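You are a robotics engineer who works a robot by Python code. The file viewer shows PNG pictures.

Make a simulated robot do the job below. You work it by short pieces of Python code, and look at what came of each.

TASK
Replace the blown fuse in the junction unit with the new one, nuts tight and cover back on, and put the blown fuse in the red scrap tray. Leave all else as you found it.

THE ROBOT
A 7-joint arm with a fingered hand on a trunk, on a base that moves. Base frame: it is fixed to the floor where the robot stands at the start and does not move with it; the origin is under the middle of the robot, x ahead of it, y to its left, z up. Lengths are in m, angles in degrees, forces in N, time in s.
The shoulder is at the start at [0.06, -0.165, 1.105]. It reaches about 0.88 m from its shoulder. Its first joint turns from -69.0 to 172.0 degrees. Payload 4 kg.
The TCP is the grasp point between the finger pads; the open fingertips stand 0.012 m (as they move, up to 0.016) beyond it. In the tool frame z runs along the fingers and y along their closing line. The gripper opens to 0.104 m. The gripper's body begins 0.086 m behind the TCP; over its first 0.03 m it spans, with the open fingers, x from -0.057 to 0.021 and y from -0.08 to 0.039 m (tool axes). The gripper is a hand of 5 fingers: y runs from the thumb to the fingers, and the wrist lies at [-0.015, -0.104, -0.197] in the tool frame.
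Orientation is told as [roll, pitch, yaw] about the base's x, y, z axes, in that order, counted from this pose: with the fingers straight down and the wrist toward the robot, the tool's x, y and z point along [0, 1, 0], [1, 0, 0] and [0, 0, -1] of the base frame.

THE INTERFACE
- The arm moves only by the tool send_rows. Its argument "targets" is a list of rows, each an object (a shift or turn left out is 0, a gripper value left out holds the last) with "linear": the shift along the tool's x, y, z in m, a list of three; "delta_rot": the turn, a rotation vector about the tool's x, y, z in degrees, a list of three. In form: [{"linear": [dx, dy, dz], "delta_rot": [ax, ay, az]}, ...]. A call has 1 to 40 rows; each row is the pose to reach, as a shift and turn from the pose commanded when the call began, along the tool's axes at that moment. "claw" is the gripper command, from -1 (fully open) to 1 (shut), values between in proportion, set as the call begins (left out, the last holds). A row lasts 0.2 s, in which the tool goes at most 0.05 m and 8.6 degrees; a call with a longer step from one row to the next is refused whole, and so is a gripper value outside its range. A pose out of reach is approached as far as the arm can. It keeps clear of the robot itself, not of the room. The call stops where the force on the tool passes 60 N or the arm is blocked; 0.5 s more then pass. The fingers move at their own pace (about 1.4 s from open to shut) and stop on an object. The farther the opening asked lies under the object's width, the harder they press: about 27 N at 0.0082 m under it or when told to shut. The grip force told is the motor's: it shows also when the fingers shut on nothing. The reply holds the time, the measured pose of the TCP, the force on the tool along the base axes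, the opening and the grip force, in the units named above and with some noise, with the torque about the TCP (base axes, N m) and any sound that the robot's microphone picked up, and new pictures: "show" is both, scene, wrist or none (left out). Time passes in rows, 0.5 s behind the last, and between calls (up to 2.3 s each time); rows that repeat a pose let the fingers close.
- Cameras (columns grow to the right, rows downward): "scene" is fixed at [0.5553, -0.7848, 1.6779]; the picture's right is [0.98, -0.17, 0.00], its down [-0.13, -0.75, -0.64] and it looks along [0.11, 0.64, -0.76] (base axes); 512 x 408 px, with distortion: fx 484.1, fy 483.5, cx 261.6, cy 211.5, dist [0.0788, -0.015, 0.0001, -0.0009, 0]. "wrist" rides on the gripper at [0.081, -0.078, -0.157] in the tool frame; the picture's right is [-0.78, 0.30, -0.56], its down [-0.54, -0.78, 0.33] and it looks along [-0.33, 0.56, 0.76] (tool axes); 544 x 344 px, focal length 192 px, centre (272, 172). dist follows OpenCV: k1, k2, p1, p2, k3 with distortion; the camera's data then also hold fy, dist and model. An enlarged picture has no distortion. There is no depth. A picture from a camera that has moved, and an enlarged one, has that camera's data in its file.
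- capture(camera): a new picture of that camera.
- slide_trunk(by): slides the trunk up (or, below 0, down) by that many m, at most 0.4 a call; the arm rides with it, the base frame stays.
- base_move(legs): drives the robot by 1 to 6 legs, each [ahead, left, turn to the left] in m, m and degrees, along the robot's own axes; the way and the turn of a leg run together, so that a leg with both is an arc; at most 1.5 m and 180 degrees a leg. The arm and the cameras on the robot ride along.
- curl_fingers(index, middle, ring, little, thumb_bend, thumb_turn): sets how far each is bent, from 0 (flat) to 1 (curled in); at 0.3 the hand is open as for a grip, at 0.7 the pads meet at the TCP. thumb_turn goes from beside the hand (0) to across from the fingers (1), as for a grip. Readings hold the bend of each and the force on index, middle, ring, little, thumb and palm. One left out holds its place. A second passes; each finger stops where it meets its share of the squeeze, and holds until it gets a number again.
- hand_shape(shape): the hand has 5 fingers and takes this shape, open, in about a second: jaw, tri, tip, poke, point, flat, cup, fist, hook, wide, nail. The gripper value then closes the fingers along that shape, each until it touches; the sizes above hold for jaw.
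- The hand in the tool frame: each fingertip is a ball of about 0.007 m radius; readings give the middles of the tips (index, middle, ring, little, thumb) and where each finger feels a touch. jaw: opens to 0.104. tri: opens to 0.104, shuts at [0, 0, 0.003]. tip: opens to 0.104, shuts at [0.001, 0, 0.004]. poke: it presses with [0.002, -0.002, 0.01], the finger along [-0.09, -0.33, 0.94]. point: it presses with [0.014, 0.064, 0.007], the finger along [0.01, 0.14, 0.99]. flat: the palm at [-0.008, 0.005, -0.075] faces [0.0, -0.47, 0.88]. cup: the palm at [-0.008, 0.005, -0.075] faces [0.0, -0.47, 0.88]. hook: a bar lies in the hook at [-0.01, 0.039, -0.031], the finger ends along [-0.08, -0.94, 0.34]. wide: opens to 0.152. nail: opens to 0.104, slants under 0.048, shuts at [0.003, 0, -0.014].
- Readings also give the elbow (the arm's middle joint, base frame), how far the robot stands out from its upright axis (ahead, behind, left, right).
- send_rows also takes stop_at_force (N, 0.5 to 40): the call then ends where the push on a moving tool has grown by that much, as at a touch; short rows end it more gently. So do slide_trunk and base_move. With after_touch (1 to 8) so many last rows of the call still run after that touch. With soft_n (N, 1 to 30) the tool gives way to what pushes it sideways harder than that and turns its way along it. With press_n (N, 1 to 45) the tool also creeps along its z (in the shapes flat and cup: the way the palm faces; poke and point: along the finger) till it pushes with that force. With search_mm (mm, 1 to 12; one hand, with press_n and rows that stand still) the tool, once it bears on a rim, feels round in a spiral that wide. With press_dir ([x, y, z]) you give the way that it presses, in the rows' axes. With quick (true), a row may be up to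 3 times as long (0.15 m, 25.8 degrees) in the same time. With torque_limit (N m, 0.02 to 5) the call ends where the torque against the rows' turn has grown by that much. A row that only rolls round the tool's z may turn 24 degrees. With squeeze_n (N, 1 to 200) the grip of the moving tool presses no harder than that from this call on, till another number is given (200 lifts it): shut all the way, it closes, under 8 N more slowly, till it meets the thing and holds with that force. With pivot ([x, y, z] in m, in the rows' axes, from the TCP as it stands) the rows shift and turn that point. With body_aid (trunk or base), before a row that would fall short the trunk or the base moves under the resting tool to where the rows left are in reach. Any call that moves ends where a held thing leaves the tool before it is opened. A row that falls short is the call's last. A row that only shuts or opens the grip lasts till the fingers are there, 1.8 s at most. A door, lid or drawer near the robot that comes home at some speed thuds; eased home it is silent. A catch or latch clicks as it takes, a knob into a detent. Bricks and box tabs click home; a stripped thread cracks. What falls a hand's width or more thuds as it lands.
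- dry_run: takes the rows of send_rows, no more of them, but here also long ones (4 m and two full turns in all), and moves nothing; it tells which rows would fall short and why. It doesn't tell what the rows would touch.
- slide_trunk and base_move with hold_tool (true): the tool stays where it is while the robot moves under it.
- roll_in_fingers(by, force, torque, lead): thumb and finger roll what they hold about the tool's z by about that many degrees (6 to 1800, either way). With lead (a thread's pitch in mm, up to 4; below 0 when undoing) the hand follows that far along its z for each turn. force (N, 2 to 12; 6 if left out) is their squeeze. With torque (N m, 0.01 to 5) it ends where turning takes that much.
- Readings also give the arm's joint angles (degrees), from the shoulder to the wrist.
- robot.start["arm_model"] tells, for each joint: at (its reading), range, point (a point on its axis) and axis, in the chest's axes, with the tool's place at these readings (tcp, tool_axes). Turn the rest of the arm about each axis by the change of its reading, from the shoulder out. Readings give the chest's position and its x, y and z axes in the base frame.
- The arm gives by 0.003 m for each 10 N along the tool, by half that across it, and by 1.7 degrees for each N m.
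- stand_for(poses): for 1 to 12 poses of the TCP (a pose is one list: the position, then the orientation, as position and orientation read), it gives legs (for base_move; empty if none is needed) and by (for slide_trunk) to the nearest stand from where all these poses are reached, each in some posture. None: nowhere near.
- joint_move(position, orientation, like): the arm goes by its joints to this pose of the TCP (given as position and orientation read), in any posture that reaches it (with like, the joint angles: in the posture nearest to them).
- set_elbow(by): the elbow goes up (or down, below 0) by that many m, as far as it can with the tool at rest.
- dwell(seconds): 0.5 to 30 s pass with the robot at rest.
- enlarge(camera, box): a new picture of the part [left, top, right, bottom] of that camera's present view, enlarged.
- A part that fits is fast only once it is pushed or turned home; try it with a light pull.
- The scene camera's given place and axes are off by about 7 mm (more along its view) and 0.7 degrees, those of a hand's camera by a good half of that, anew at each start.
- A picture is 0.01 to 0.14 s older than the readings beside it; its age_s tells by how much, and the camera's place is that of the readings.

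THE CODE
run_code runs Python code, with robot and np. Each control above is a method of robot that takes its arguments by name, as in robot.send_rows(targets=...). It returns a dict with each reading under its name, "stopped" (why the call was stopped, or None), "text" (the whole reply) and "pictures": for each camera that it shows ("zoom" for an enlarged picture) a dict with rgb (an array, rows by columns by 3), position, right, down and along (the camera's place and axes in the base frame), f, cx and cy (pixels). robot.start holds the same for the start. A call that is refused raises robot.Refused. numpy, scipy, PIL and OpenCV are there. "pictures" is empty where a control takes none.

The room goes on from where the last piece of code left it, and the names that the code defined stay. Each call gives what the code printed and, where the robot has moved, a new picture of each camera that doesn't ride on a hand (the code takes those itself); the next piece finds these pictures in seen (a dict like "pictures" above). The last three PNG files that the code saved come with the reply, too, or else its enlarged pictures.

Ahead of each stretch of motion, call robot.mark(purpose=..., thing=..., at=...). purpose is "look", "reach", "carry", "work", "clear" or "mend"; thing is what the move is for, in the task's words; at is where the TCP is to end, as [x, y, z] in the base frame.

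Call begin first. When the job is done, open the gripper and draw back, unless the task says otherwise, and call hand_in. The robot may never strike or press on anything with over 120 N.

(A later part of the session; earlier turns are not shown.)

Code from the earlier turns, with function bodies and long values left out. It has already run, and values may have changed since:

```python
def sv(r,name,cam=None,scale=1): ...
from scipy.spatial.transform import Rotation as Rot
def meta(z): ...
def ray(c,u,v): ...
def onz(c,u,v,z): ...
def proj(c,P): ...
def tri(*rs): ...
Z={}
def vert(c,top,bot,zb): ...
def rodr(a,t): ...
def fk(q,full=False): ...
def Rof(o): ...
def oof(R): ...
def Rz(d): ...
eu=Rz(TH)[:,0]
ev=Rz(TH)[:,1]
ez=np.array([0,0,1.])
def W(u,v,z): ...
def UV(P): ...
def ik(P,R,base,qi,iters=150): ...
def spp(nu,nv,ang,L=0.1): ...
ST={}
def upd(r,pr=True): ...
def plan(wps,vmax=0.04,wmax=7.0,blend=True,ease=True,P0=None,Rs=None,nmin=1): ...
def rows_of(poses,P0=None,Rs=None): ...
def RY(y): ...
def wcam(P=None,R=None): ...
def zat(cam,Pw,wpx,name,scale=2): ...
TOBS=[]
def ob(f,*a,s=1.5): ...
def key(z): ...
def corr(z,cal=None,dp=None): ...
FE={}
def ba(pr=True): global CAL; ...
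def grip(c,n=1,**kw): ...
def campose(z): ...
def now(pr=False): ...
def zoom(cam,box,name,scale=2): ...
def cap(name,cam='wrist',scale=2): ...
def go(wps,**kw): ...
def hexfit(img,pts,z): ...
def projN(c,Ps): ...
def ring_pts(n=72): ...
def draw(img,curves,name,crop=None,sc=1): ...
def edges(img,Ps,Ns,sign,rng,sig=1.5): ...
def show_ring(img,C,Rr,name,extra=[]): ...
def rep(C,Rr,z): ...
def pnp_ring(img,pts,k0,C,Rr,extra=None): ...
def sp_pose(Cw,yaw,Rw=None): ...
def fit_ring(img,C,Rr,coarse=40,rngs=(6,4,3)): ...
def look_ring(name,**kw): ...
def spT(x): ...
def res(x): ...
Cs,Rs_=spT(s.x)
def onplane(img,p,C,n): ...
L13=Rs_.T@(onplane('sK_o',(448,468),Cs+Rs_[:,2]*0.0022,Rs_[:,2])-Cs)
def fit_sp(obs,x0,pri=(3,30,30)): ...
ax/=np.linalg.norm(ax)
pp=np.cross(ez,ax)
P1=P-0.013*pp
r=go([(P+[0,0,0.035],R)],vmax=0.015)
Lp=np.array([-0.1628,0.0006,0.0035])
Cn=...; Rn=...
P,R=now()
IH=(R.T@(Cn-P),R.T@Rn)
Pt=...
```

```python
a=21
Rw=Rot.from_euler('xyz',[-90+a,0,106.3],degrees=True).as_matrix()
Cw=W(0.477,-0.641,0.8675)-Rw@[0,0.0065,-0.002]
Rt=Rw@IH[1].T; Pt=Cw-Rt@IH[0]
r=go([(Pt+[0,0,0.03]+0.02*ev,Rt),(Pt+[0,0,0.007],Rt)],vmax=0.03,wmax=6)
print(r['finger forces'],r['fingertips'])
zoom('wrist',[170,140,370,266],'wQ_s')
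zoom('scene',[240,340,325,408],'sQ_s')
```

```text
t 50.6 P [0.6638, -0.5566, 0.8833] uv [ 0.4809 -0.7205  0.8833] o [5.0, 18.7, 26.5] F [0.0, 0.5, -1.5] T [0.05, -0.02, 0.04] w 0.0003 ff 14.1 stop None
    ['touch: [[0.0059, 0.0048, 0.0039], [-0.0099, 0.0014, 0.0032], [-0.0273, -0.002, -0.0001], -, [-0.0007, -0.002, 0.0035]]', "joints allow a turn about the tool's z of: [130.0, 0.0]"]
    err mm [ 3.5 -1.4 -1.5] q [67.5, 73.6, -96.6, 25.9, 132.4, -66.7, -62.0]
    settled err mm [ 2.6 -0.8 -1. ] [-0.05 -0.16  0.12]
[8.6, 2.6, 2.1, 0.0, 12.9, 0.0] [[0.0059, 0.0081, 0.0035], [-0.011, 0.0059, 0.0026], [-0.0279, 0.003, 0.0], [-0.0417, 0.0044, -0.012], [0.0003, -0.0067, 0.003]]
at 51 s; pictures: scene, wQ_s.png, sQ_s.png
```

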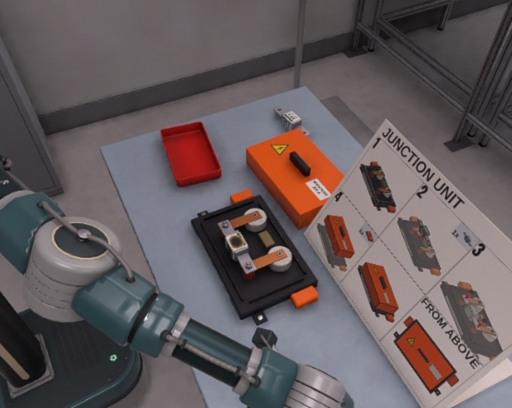

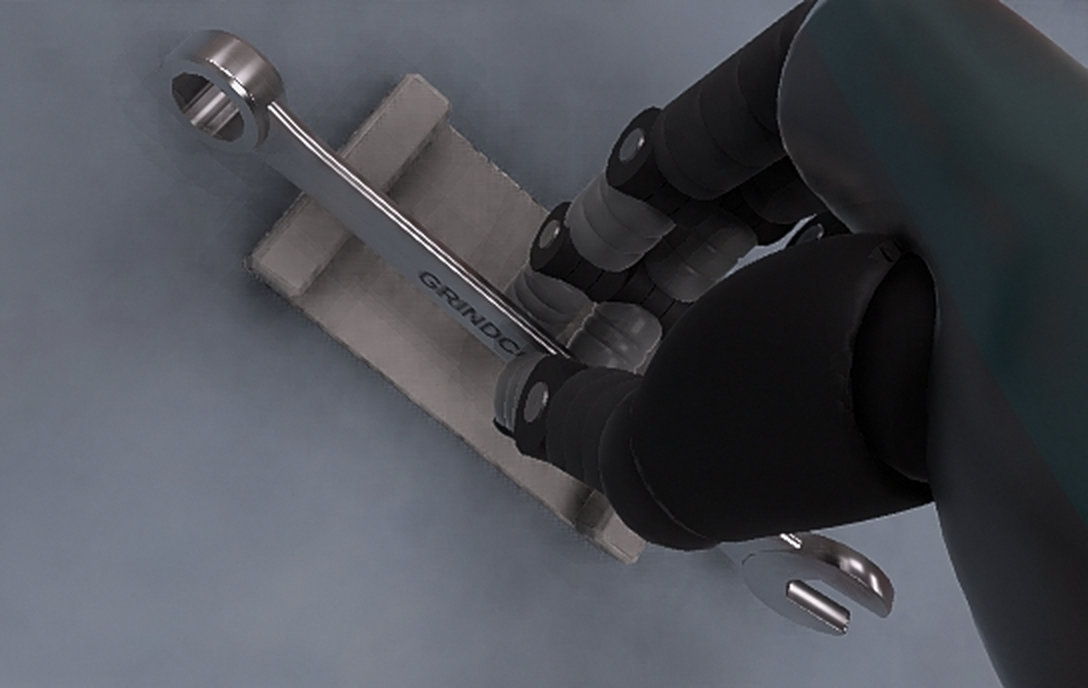

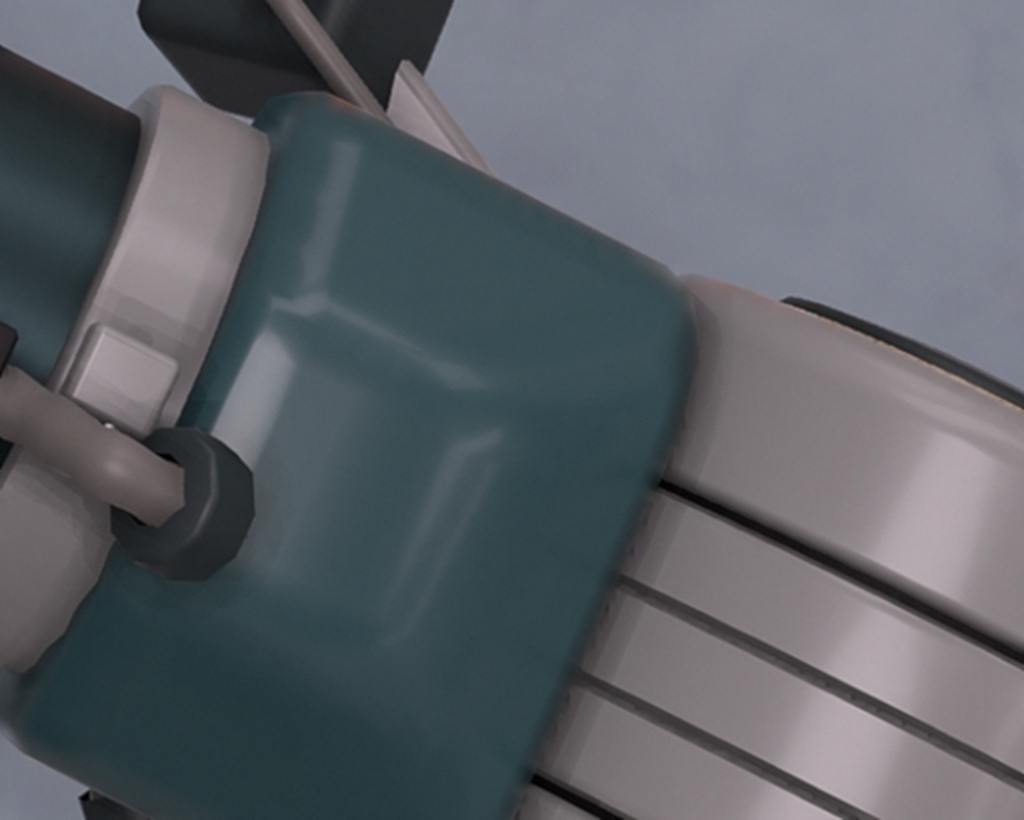

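```python
P,R=now()
r=go([(P+[0,0,-0.010]-0.002*eu,R)],vmax=0.002,ease=False,stop_at_force=2.0)
print(r['finger forces'],r['fingertips'])
zoom('wrist',[170,140,370,266],'wR_s')
```

```text
t 52.4 P [0.6614, -0.5566, 0.8762] uv [ 0.4786 -0.7199  0.8762] o [5.0, 18.6, 26.7] F [0.5, 0.4, -0.1] T [-0.04, 0.01, 0.02] w 0.0003 ff 13.3 stop stopped in row 6: the force on the tool changed by as much as was asked; the commanded pose now lies on the row's line, as far along as the tool got
    ['touch: [[0.0067, 0.0035, 0.0052], [-0.0109, 0.0007, 0.0031], [-0.0272, -0.0016, 0.0002], -, [-0.0006, -0.0027, 0.0027]]', "joints allow a turn about the tool's z of: [130.0, 0.0]", "stopped in row 6: the force on the tool changed by as much as was asked; the commanded pose now lies on the row's line, as far along as the tool got"]
    err mm [ 0.4 -0.1  2.4] q [65.9, 72.9, -95.9, 24.7, 133.3, -66.4, -62.9]
    settled err mm [ 0.2 -1.4  2.9] [-0.03  0.15  0.06]
[8.6, 2.3, 2.0, 0.1, 13.3, 0.1] [[0.0059, 0.0081, 0.0035], [-0.011, 0.0059, 0.0026], [-0.0279, 0.003, 0.0], [-0.0417, 0.0044, -0.012], [-0.0018, -0.007, 0.0026]]
at 52 s; pictures: scene, wR_s.png
```

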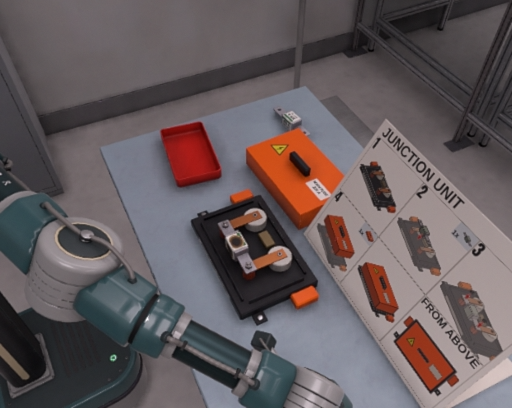

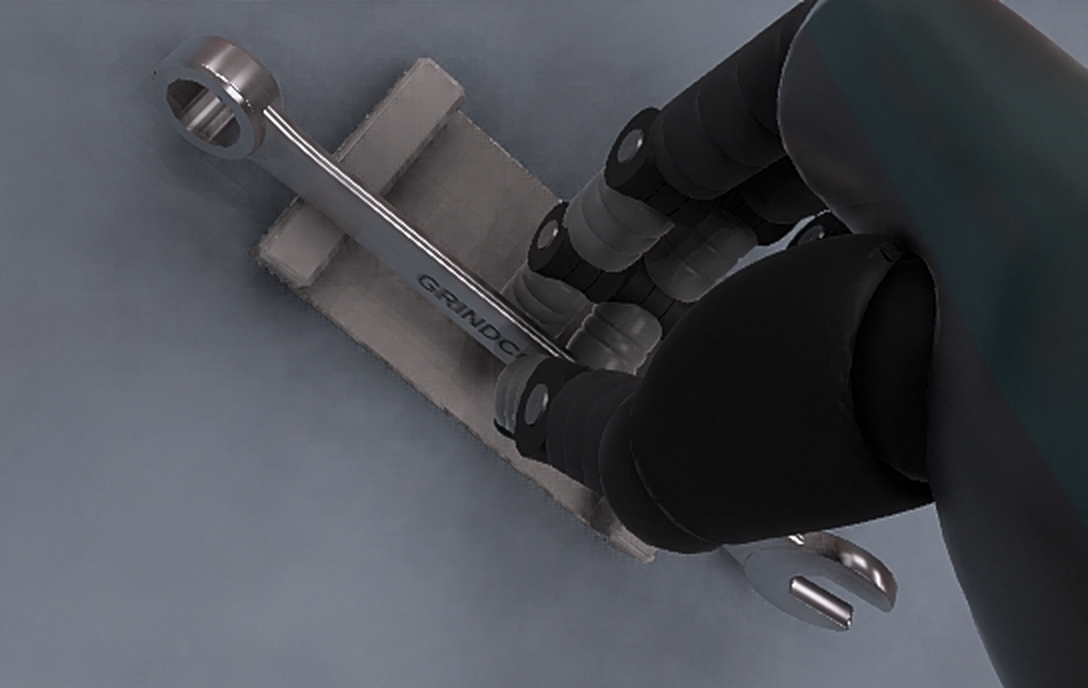

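```python
P,R=now()
r=go([(P+0.007*eu+[0,0,0.006],R)],vmax=0.003,ease=False,claw=0.3,squeeze_n=200)
print(r['finger forces'],r['fingertips'])
zoom('wrist',[170,140,370,266],'wS_s')
```

```text
t 53.7 P [0.6682, -0.5563, 0.8826] uv [ 0.4852 -0.7215  0.8826] o [5.0, 18.6, 26.7] F [-0.1, 0.0, 0.8] T [0.03, -0.02, 0.01] w 0.0321 ff 0.2 stop None
    ["joints allow a turn about the tool's z of: [130.0, 0.0]"]
    err mm [ 0.3 -0.4 -0.1] q [66.8, 71.3, -95.6, 21.7, 132.6, -68.0, -63.3]
    settled err mm [ 0.6  0.2 -1.7] [ 0.02 -0.04  0.01]
[0.0, 0.0, 0.1, 0.0, 0.1, 0.0] [[0.0058, 0.0246, 0.0048], [-0.0114, 0.024, 0.0044], [-0.0275, 0.0254, -0.0001], [-0.0426, 0.0272, -0.0122], [-0.0004, -0.025, 0.003]]
at 54 s; pictures: scene, wS_s.png
```

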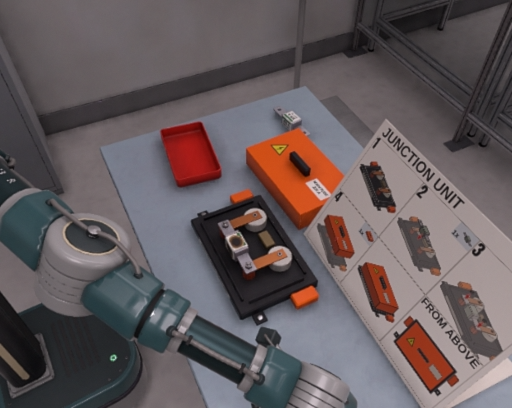

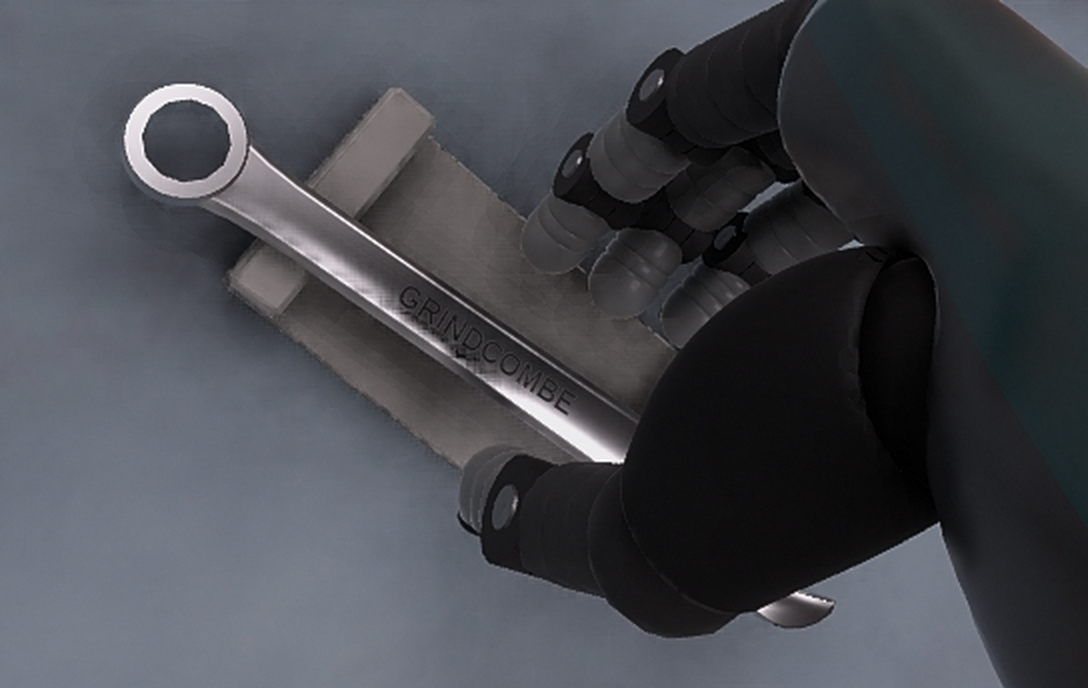

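```python
zoom('wrist',[240,165,330,222],'wS_f')
zoom('wrist',[215,205,305,262],'wS_t')
zoom('wrist',[170,140,260,197],'wS_r')
FT_S=np.array(ST['r']['fingertips'])
```

```text
at 54 s; pictures: wS_f.png, wS_t.png, wS_r.png
```

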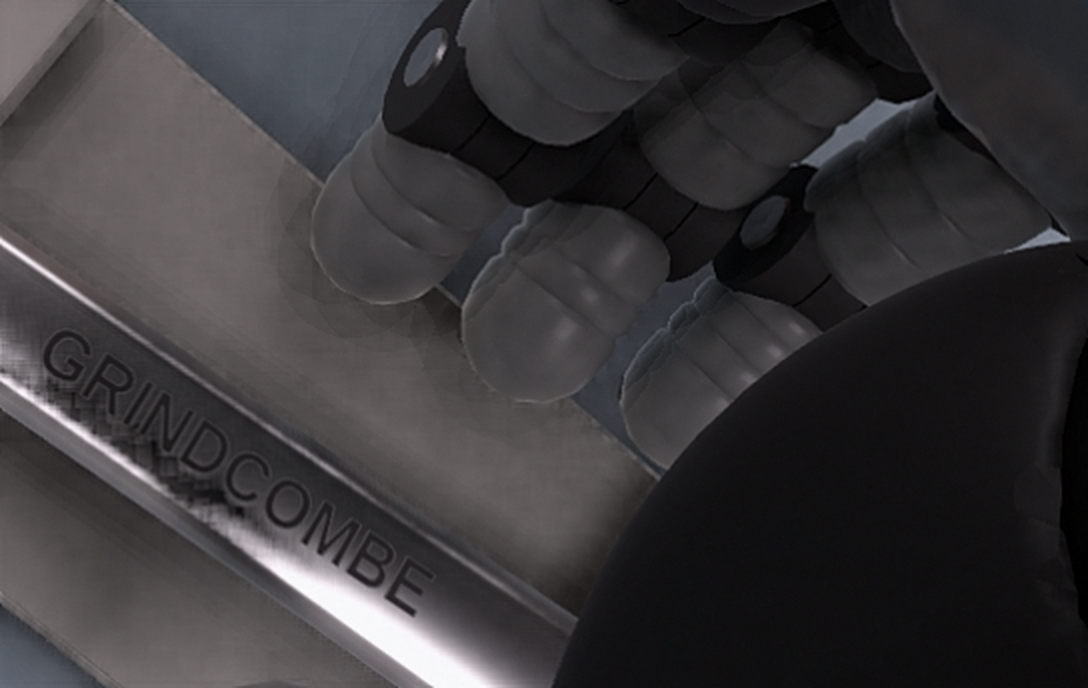

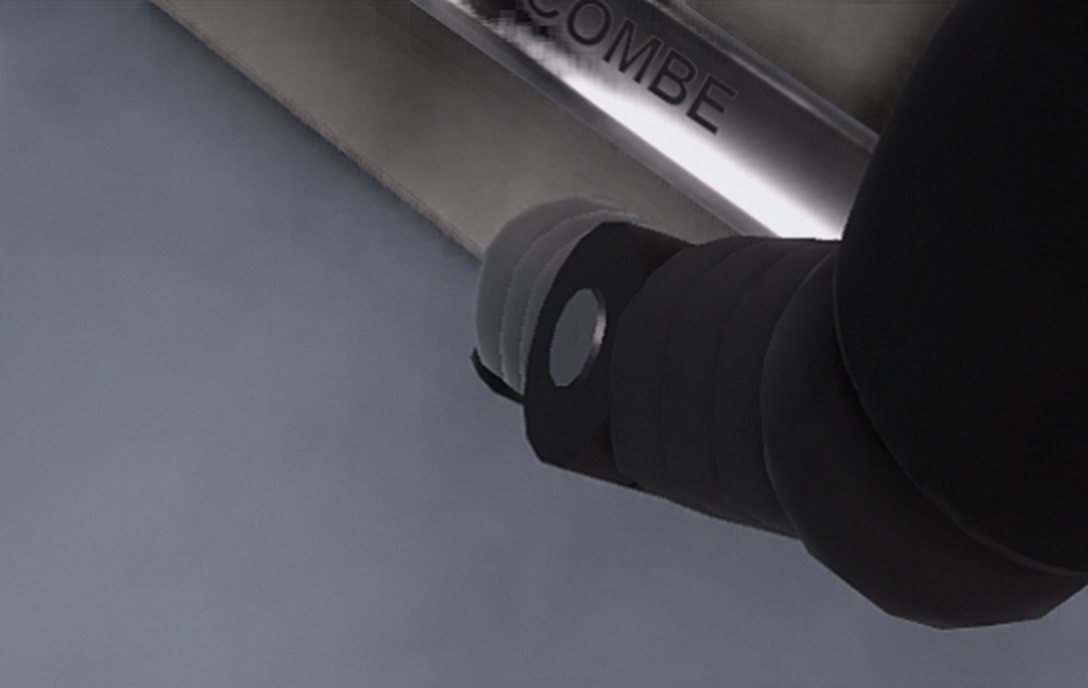

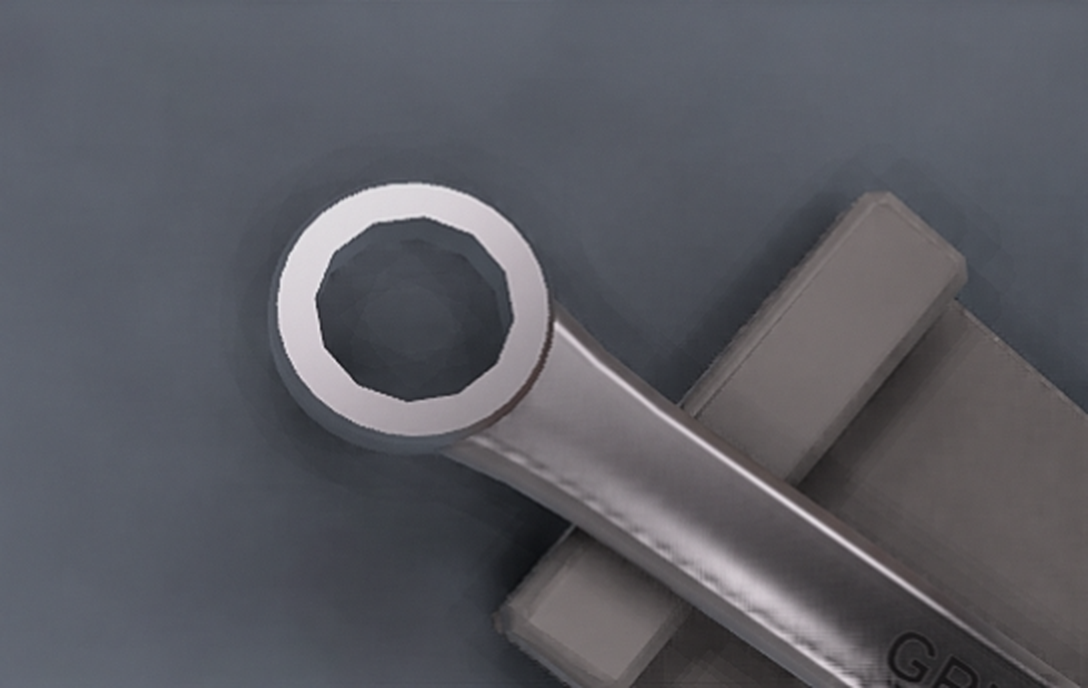

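```python
for i,(u,v) in zip((0,1,2),[(385,232),(535,330),(690,412)]): TOBS.append(('wS_f',FT_S[i],u,v,5))
TOBS.append(('wS_t',FT_S[4],562,288,10))
ftA=np.array(robot.start['fingertips'])
for i,(u,v) in zip((0,1,2),[(135,480),(265,570),(410,640)]): TOBS.append(('wA_fuse',ftA[i],u,v,6))
ob('bL',('wK',197,131),s=1);ob('bR',('wK',435,239),s=1)
ob('bar1',('wS_r',963,265),s=5)
ba()
for i,p,u,v,s_ in TOBS: 
    z=Z[i]; print(i,(proj(corr(z),z['P']+z['R']@p)-[u,v]).round(1),end='; ')
pts=[(377,222),(424,216),(470,232),(502,268),(514,315),(500,361),(461,393),(409,402),(359,385),(324,347),(316,298),(336,252)]
C,Rr,e=pnp_ring('wS_r',pts,5,FE['ring'],Rz(106.3)); print('\n',e); rep(C,Rr,Z['wS_r'])
C2,Rr2,e=fit_ring('wS_r',C,Rr,coarse=3); print(e); rep(C2,Rr2,Z['wS_r'])
c=corr(Z['wS_r']); Cr=onz(c,414,309,FE['ring'][2]); G=onz(corr(Z['wS_f']),67,357,FE['G'][2]); E_=onz(corr(Z['wS_f']),410,588,FE['E'][2])
print(UV(Cr),UV(G),UV(E_),np.degrees(np.arctan2(*(Cr-E_)[1::-1])),np.degrees(np.arctan2(*(FE['ring']-FE['E'])[1::-1])),np.linalg.norm(Cr-E_),np.linalg.norm(FE['ring']-FE['E']))
```

```text
cal mm/deg [-0.84 -3.85 -8.18  0.01  0.22  0.04 -0.58  1.96 -4.97  0.22 -0.03 -0.11] 
sd [2.17 1.53 1.23 0.09 0.13 0.09 0.47 0.4  0.52 0.09 0.12 0.1 ]
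rms 0.6417793686470764 [(('tool', 'sB_h'), [-1.7, -2.2]), (('tool', 'wS_f'), [0.8, -3.0]), (('tool', 'wA_fuse'), [-1.6, 2.1])]
E [ 0.6693 -0.5619  0.8725] uv [ 0.4847 -0.7272  0.8725] sd [0.6 0.5 0.9]
G [ 0.6588 -0.526   0.8726] uv [ 0.4847 -0.6898  0.8726] sd [0.5 0.4 0.7]
bL [ 0.6575 -0.141   0.9006] uv [ 0.5915 -0.3199  0.9006] sd [0.5 0.6 1. ]
bR [ 0.689  -0.2488  0.9012] uv [ 0.5915 -0.4322  0.9012] sd [0.4 0.4 0.7]
bar1 [ 0.6789 -0.5072  0.8664] uv [ 0.5093 -0.6773  0.8664] sd [0.5 0.4 0.9]
bar2 [ 0.701  -0.5824  0.8676] uv [ 0.5094 -0.7557  0.8676] sd [0.8 0.8 1.2]
c1 [ 0.5336 -0.1126  0.9256] uv [ 0.4806 -0.2578  0.9256] sd [0.6 0.7 1.8]
c2 [ 0.677  -0.0704  0.9246] uv [ 0.6301 -0.2576  0.9246] sd [1.  0.9 1.6]
c4 [ 0.6011 -0.3416  0.9257] uv [ 0.4811 -0.4965  0.9257] sd [0.4 0.4 0.6]
hd1 [ 0.6303 -0.1761  0.9484] uv [ 0.5556 -0.3459  0.9484] sd [1.  0.8 1.6]
k1 [ 0.8896 -0.1479  1.0895] uv [ 0.8123 -0.3917  1.0895] sd [0.7 0.5 0.7]
k2 [ 0.9154 -0.2302  1.0948] uv [ 0.814  -0.4779  1.0948] sd [0.7 0.6 0.8]
k3 [ 0.7631 -0.1832  0.8617] uv [ 0.681  -0.39    0.8617] sd [0.7 0.7 1.2]
nh1 [0.7884 0.2389 0.8662] uv [0.8238 0.0081 0.8662] sd [0.6 0.9 1.1]
nh2 [0.8322 0.1351 0.8671] uv [ 0.8366 -0.1039  0.8671] sd [0.7 1.  1.1]
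plate [ 0.7005 -0.581   0.8568] uv [ 0.5093 -0.7543  0.8568] sd [0.8 0.8 1.2]
ring [ 0.6457 -0.4786  0.874 ] uv [ 0.4855 -0.6406  0.874 ] sd [0.4 0.3 0.7]
rivR [ 0.6306 -0.3562  0.8589] uv [ 0.5052 -0.5189  0.8589] sd [0.5 0.4 0.7]
sL [ 0.5921 -0.1602  0.9138] uv [ 0.5233 -0.3199  0.9138] sd [0.5 0.7 1.3]
sR [ 0.6236 -0.268   0.9142] uv [ 0.5233 -0.4323  0.9142] sd [0.4 0.3 0.6]
tA [ 0.5922 -0.1155  0.927 ] uv [ 0.536 -0.277  0.927] sd [0.6 0.6 1.3]
tB [ 0.6364 -0.1256  0.9272] uv [ 0.5755 -0.2991  0.9272] sd [0.7 0.6 1.1]
tC [ 0.6044 -0.1575  0.928 ] uv [ 0.5359 -0.3208  0.928 ] sd [0.6 0.5 1.1]
tc1 [0.3162 0.1897 0.8448] uv [0.3568 0.0933 0.8448] sd [1.  1.1 1.9]
sB_h [-3.9 -7.5]; sB_h [ 5.2 -2.9]; sB_h [ 2.7 -2. ]; sB_h [ 4.9 -0.2]; wB_h [ 4.8 -5. ]; wB_h [ 0.7 -2.4]; wB_h [-4.3  2.9]; wS_f [2.6 2.4]; wS_f [-3.2  4.7]; wS_f [  4.1 -15.2]; wS_t [12.1  6.5]; wA_fuse [-1.3  5.6]; wA_fuse [-6.3  2.7]; wA_fuse [-9.6 12.5]; 
 1.4114359540020707
ring uv [ 0.4753 -0.6456  0.8723] rpy(handle frame) [  0.5  -4.1 112.8] tool [0.0752 0.0056 0.0138]
0.15332717174218202
ring uv [ 0.4751 -0.6457  0.8733] rpy(handle frame) [  2.2  -0.5 110.4] tool [0.0752 0.005  0.0128]
[ 0.4749 -0.6456  0.874 ] [ 0.4787 -0.6942  0.8726] [ 0.4822 -0.731   0.8725] 111.21425765359334 105.8107978848184 0.08574097244644512 0.08661444447019552
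at 54 s; pictures: none, as the robot has not moved
```

```python
SPY=111.0
axs=-Rz(SPY)[:,0]
Pg=Cr+0.082*axs; Pg[2]=0.8731
robot.mark(purpose='reach',thing='spanner',at=Pg.round(4).tolist())
r=go([(Pg+[0,0,0.02],RY(SPY-90+1))],vmax=0.02,wmax=7)
r=upd(robot.hand_shape(shape='tri')); print(r['fingertips'],r['bend'])
cap('wT')
```

```text
t 55.6 P [0.6646, -0.5605, 0.8941] uv [ 0.4806 -0.7245  0.8941] o [0.3, 0.1, 22.1] F [0.1, -0.3, 0.2] T [0.01, 0.0, 0.02] w 0.0343 ff 0.2 stop None
    ["joints allow a turn about the tool's z of: [20.0, -20.0]"]
    err mm [-1.8  2.4  1. ] q [56.4, 89.2, -90.8, 49.6, 152.8, -44.3, -71.0]
    settled err mm [-1.7  2.7  2.1] [ 0.23  0.11 -0.12]
t 56.5 P [0.6648, -0.5603, 0.8942] uv [ 0.4808 -0.7244  0.8942] o [0.3, 0.1, 22.1] F [0.0, -0.2, -0.7] T [0.02, -0.02, 0.01] w 0.0972 ff 0.1 stop None
[[0.0083, 0.056, 0.0037], [-0.0091, 0.0591, 0.0038], [-0.0255, -0.0069, -0.0534], [-0.0371, -0.009, -0.058], [0.0005, -0.0592, 0.0026]] [0.31, 0.3, 0.94, 0.93, 0.34, 0.98]
at 57 s; pictures: scene, wT.png
```

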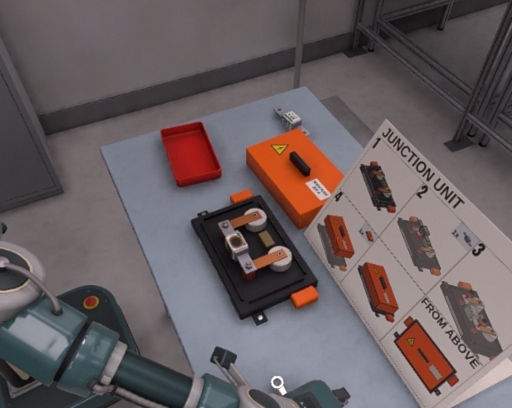

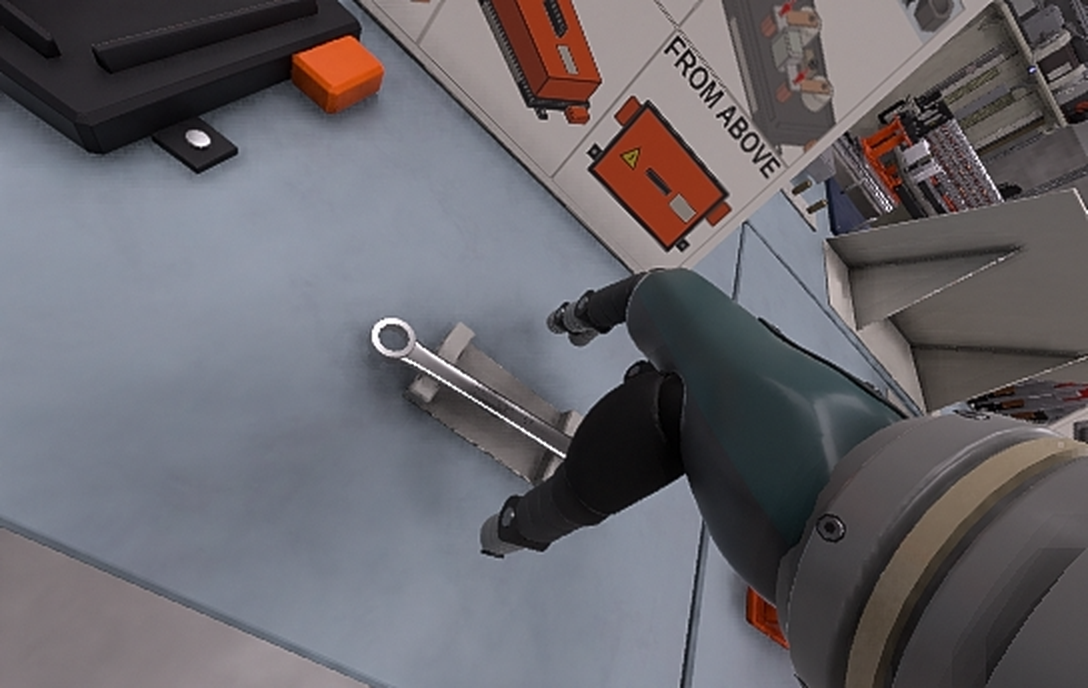

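```python
zat('wrist',Cr,90,'wT_r'); zoom('scene',[240,340,325,408],'sT_r')
C2,Rr2,e=fit_ring('wT_r',Cr,Rz(111),coarse=12); print(e); rep(C2,Rr2,Z['wT_r']); q1=projN(corr(Z['wT_r']),C2[None])[0]
C3,Rr3,e=fit_ring('sT_r',Cr,Rz(111),coarse=12); print(e); rep(C3,Rr3,Z['sT_r']); q2=projN(corr(Z['sT_r']),C3[None])[0]
ob('ring2',('wT_r',*q1),('sT_r',*q2),('wS_r',414,309)); ba(False); print(UV(FE['ring2']),UV(FE['ring']))
Pg=FE['ring2']+0.082*axs; Pg[2]=0.5*(FE['ring2'][2]+FE['ring'][2])-0.0044+0.0034; print(UV(Pg))
r=go([(Pg+[0,0,0.006],RY(SPY-90)),(Pg,RY(SPY-90))],vmax=0.006,claw=0.52)
print(r['fingertips'])
zoom('wrist',[170,140,370,266],'wU_s')
```

```text
0.15733646115978572
ring uv [ 0.4752 -0.6453  0.875 ] rpy(handle frame) [  2.    0.4 111.4] tool [0.079  0.0021 0.0206]
0.2309301654336144
ring uv [ 0.4738 -0.6468  0.8774] rpy(handle frame) [  2.1  -0.2 109.4] tool [0.0777 0.0006 0.0182]
[ 0.4746 -0.6457  0.8755] [ 0.4856 -0.6405  0.8742]
[ 0.4813 -0.7274  0.8738]
t 63.9 P [0.6659, -0.5632, 0.8738] uv [ 0.4811 -0.7275  0.8738] o [-0.2, 0.0, 21.0] F [0.4, -0.3, -0.7] T [-0.01, 0.01, -0.01] w 0.0231 ff 0.0 stop None
    ["joints allow a turn about the tool's z of: [20.0, -20.0]"]
    err mm [-0.3 -0.1 -0. ] q [53.5, 86.9, -91.8, 47.1, 158.0, -42.2, -74.3]
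    settled err mm [-1.3  0.6  0.2] [-0.13 -0.15 -0.21]
[[0.0082, 0.0169, 0.0029], [-0.0081, 0.0174, 0.0036], [-0.0249, -0.0073, -0.0561], [-0.0362, -0.0072, -0.0624], [0.0008, -0.013, 0.0012]]
at 64 s; pictures: scene, wT_r.png, sT_r.png, wU_s.png
```

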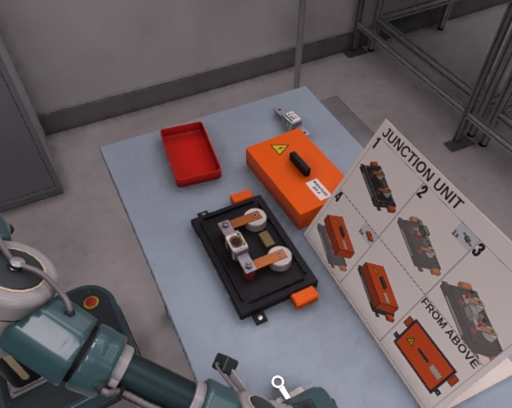

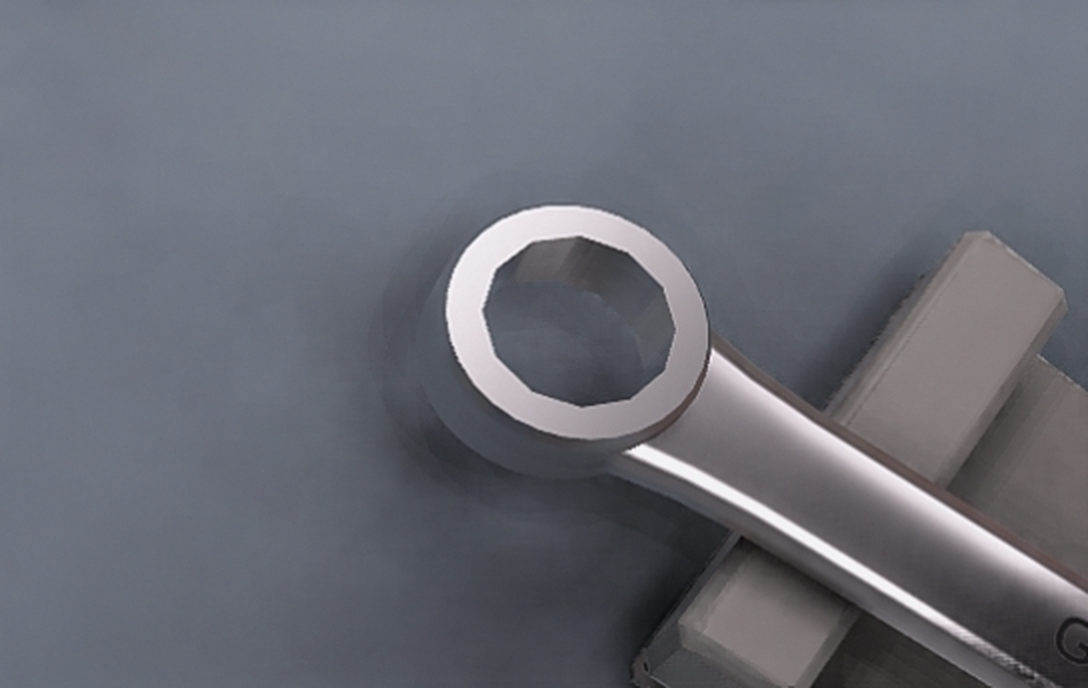

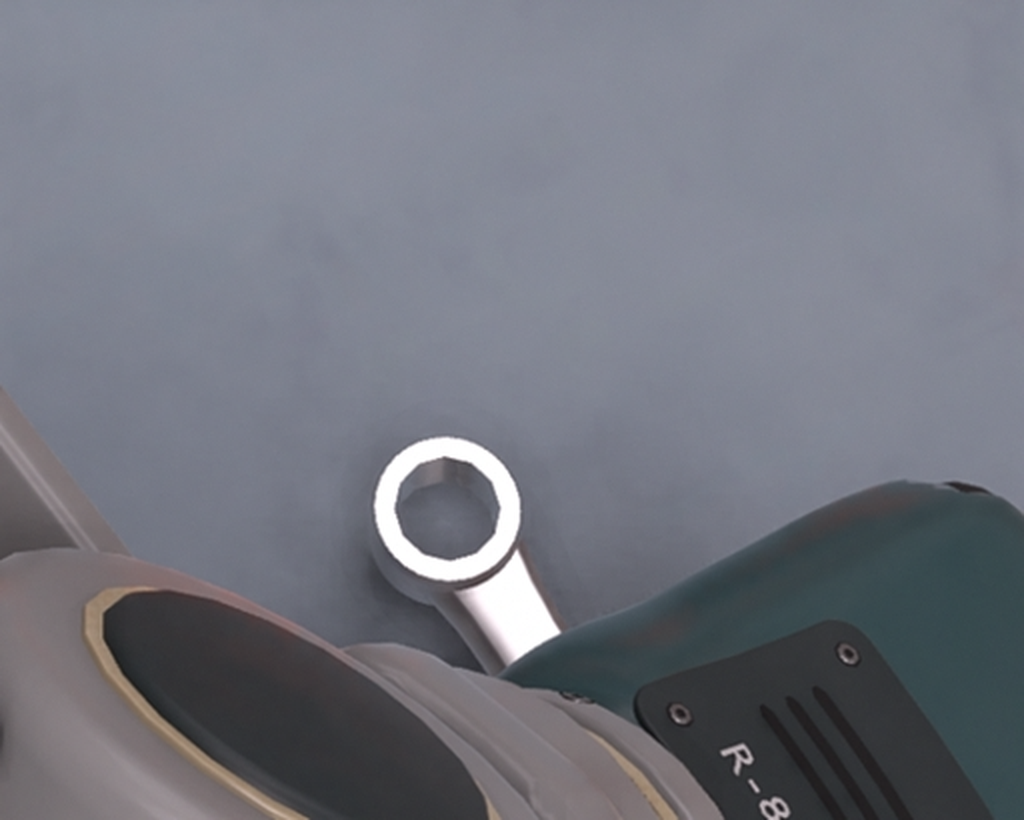

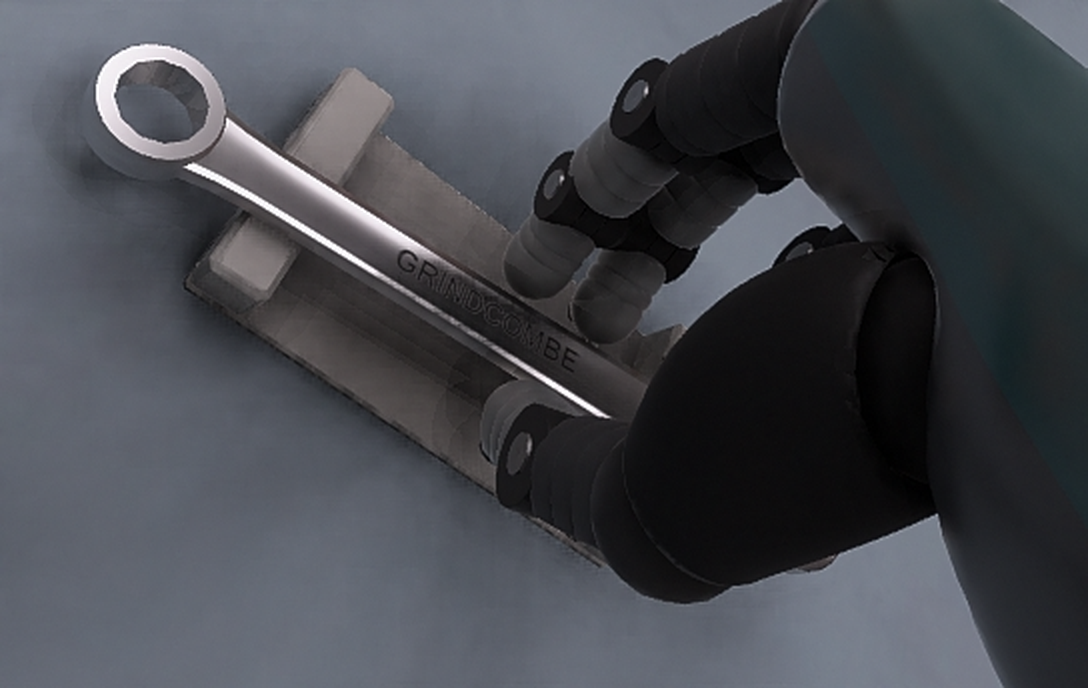

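```python
zoom('wrist',[225,172,315,229],'wU_f')
def ball(z,p,r=0.0072):
    c=corr(z); Pw=z['P']+z['R']@np.array(p); d=Pw-c['position']; d/=np.linalg.norm(d)
    a=np.cross(d,ez);a/=np.linalg.norm(a);b=np.cross(d,a); t=np.linspace(0,2*np.pi,60)
    return Pw+r*(np.outer(np.cos(t),a)+np.outer(np.sin(t),b))
def bright(name,g=2.0):
    Z[name+'b']=dict(Z[name]); Z[name+'b']['rgb']=(255*(Z[name]['rgb']/255.)**(1/g)).astype(np.uint8); return name+'b'
ft=np.array(ST['r']['fingertips'])
t=np.linspace(0.03,0.11,80)[:,None]; nn=Rz(SPY)[:,1]; mp=FE['ring2']-[0,0,0.005]
draw(bright('wU_f'),[(ball(Z['wU_f'],ft[i]),'red') for i in (0,1,4)]+[(mp+t*axs+0.0062*nn,'lime'),(mp+t*axs-0.0062*nn,'lime')],'o1')
draw(bright('wS_t'),[(ball(Z['wS_t'],FT_S[4]),'red')],'o2')
```

```text
at 64 s; pictures: wU_f.png, o1.png, o2.png
```

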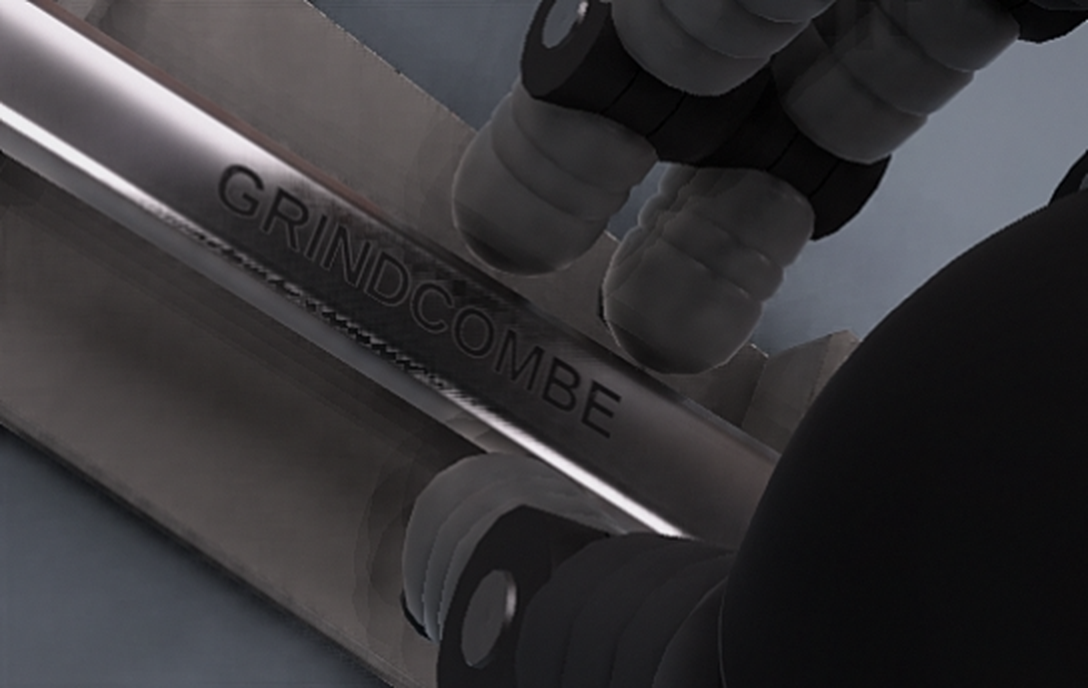

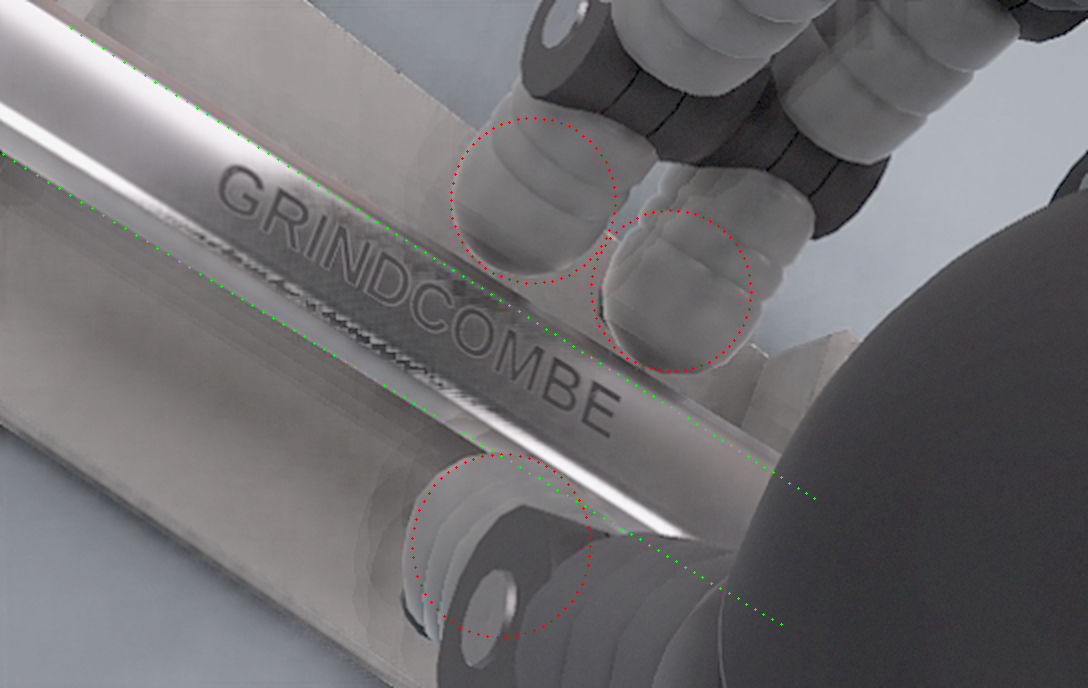

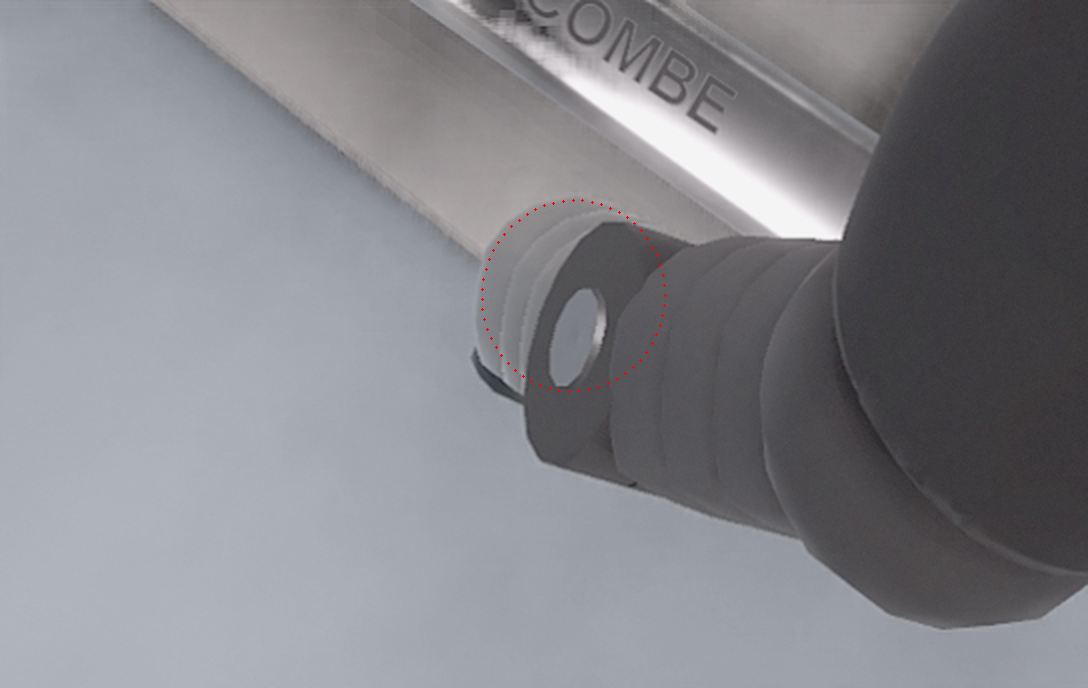

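```python
def Rt_(ax,d): return Rot.from_euler(ax,d,degrees=True).as_matrix()
Rg=RY(SPY-90)@Rt_('x',-3.5)
Pg=FE['ring2']+0.082*axs-0.0015*Rg[:,1]; Pg[2]=0.8725
r=go([(Pg,Rg)],vmax=0.002,wmax=2)
r=grip(1.0,squeeze_n=6)
print(r['finger forces'],r['fingertips'])
SP_GRIP=now(True)
zoom('wrist',[170,140,370,266],'wV_s')
```

```text
t 65.0 P [0.6644, -0.5634, 0.8725] uv [ 0.4796 -0.7272  0.8725] o [0.1, -3.3, 21.1] F [0.4, 0.4, -0.3] T [0.02, -0.04, 0.03] w 0.0221 ff 0.1 stop None
    ["joints allow a turn about the tool's z of: [20.0, -20.0]"]
    err mm [-0.4  0.2  0. ] q [38.9, 87.5, -78.6, 47.3, 164.7, -41.7, -79.8]
    settled err mm [-1.5 -1.5 -0.4] [-0.03  0.42 -0.21]
t 66.1 P [0.6645, -0.5631, 0.8727] uv [ 0.4797 -0.727   0.8727] o [0.1, -3.3, 21.1] F [0.3, 0.2, 0.9] T [-0.01, -0.01, 0.02] w 0.0105 ff 5.7 stop None
    ['mean force: [0.12, 0.06, 0.47]', 'touch: [[0.0086, 0.0064, 0.0043], [-0.0091, 0.0068, 0.0043], -, -, [-0.0001, -0.0065, 0.0028]]', "joints allow a turn about the tool's z of: [20.0, -20.0]"]
[1.5, 3.0, 0.0, 0.0, 4.6, 0.1] [[0.0092, 0.0129, 0.0043], [-0.0091, 0.0132, 0.0043], [-0.0252, -0.0067, -0.0569], [-0.0358, -0.0077, -0.0641], [0.0002, -0.0122, 0.0027]]
now [ 0.6633 -0.5649  0.8723] uv [ 0.4781 -0.7283  0.8723] [ 0.12 -3.11 20.79]
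at 66 s; pictures: scene, wV_s.png
```

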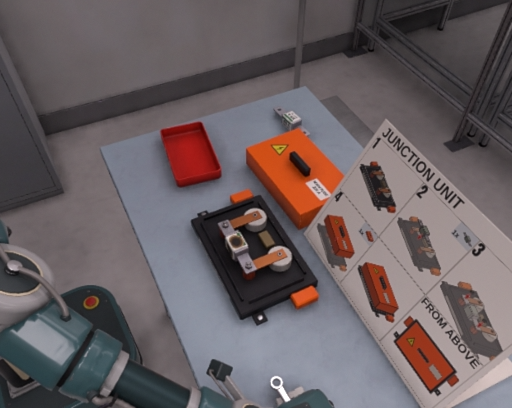

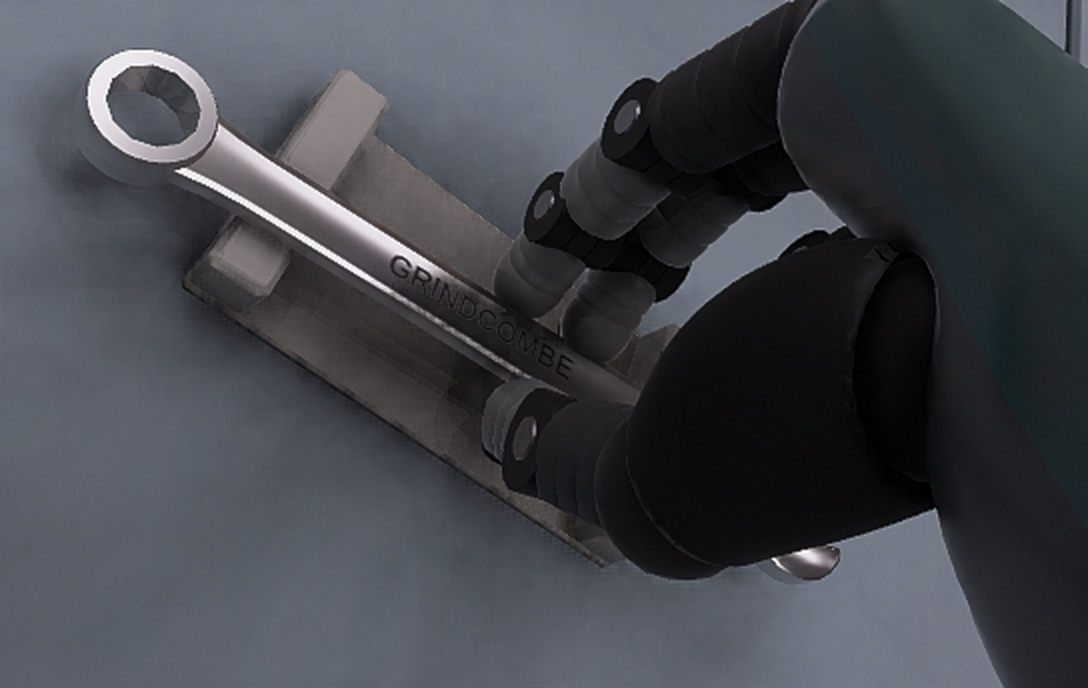

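```python
zat('wrist',FE['ring2'],90,'wV_r')
C,Rr,e=fit_ring('wV_r',FE['ring2'],Rz(111),coarse=42); print(e); rep(C,Rr,Z['wV_r'])
SP={'c':Z['wV_r']['R'].T@(C-Z['wV_r']['P']),'R':Z['wV_r']['R'].T@Rr}; SP0=dict(SP)
P,R=now()
robot.mark(purpose='carry',thing='spanner to the right nut',at=W(0.495,-0.508,0.91).round(4).tolist())
r=go([(P+[0,0,0.008],R)],vmax=0.004)
print(r['finger forces'],r['fingertips'])
zoom('wrist',[170,140,370,266],'wW_s')
C,Rr=look_ring('wW_r',coarse=21)
```

```text
0.21802579056150662
ring uv [ 0.472  -0.6457  0.8731] rpy(handle frame) [  2.    0.8 113.6] tool [ 0.0829  0.0004 -0.0006]
t 67.4 P [0.6659, -0.564, 0.8805] uv [ 0.4808 -0.7282  0.8805] o [0.1, -3.3, 21.1] F [0.3, -0.1, -0.4] T [-0.02, 0.01, 0.03] w 0.0112 ff 6.1 stop None
    ['touch: [[0.0088, 0.008, 0.0051], [-0.0092, 0.0069, 0.0048], -, -, [-0.0001, -0.0068, 0.0026]]', "joints allow a turn about the tool's z of: [20.0, -20.0]"]
    err mm [2.6 0.9 0.2] q [39.3, 88.5, -78.2, 48.5, 163.5, -41.8, -78.7]
    settled err mm [1.1 0.5 1.3] [-0.02 -0.01  0.09]
[2.3, 3.2, 0.0, 0.0, 5.7, 0.0] [[0.0082, 0.0133, 0.004], [-0.0085, 0.0119, 0.0042], [-0.025, -0.0054, -0.0656], [-0.0374, -0.0057, -0.0697], [0.0002, -0.0122, 0.0027]]
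fit 1.14 ring uv [ 0.4725 -0.6452  0.8865] rpy(handle frame) [  0.3   1.2 107.8] tool [ 0.0833  0.0001 -0.0048]
at 67 s; pictures: scene, wV_r.png, wW_s.png, wW_r.png
```

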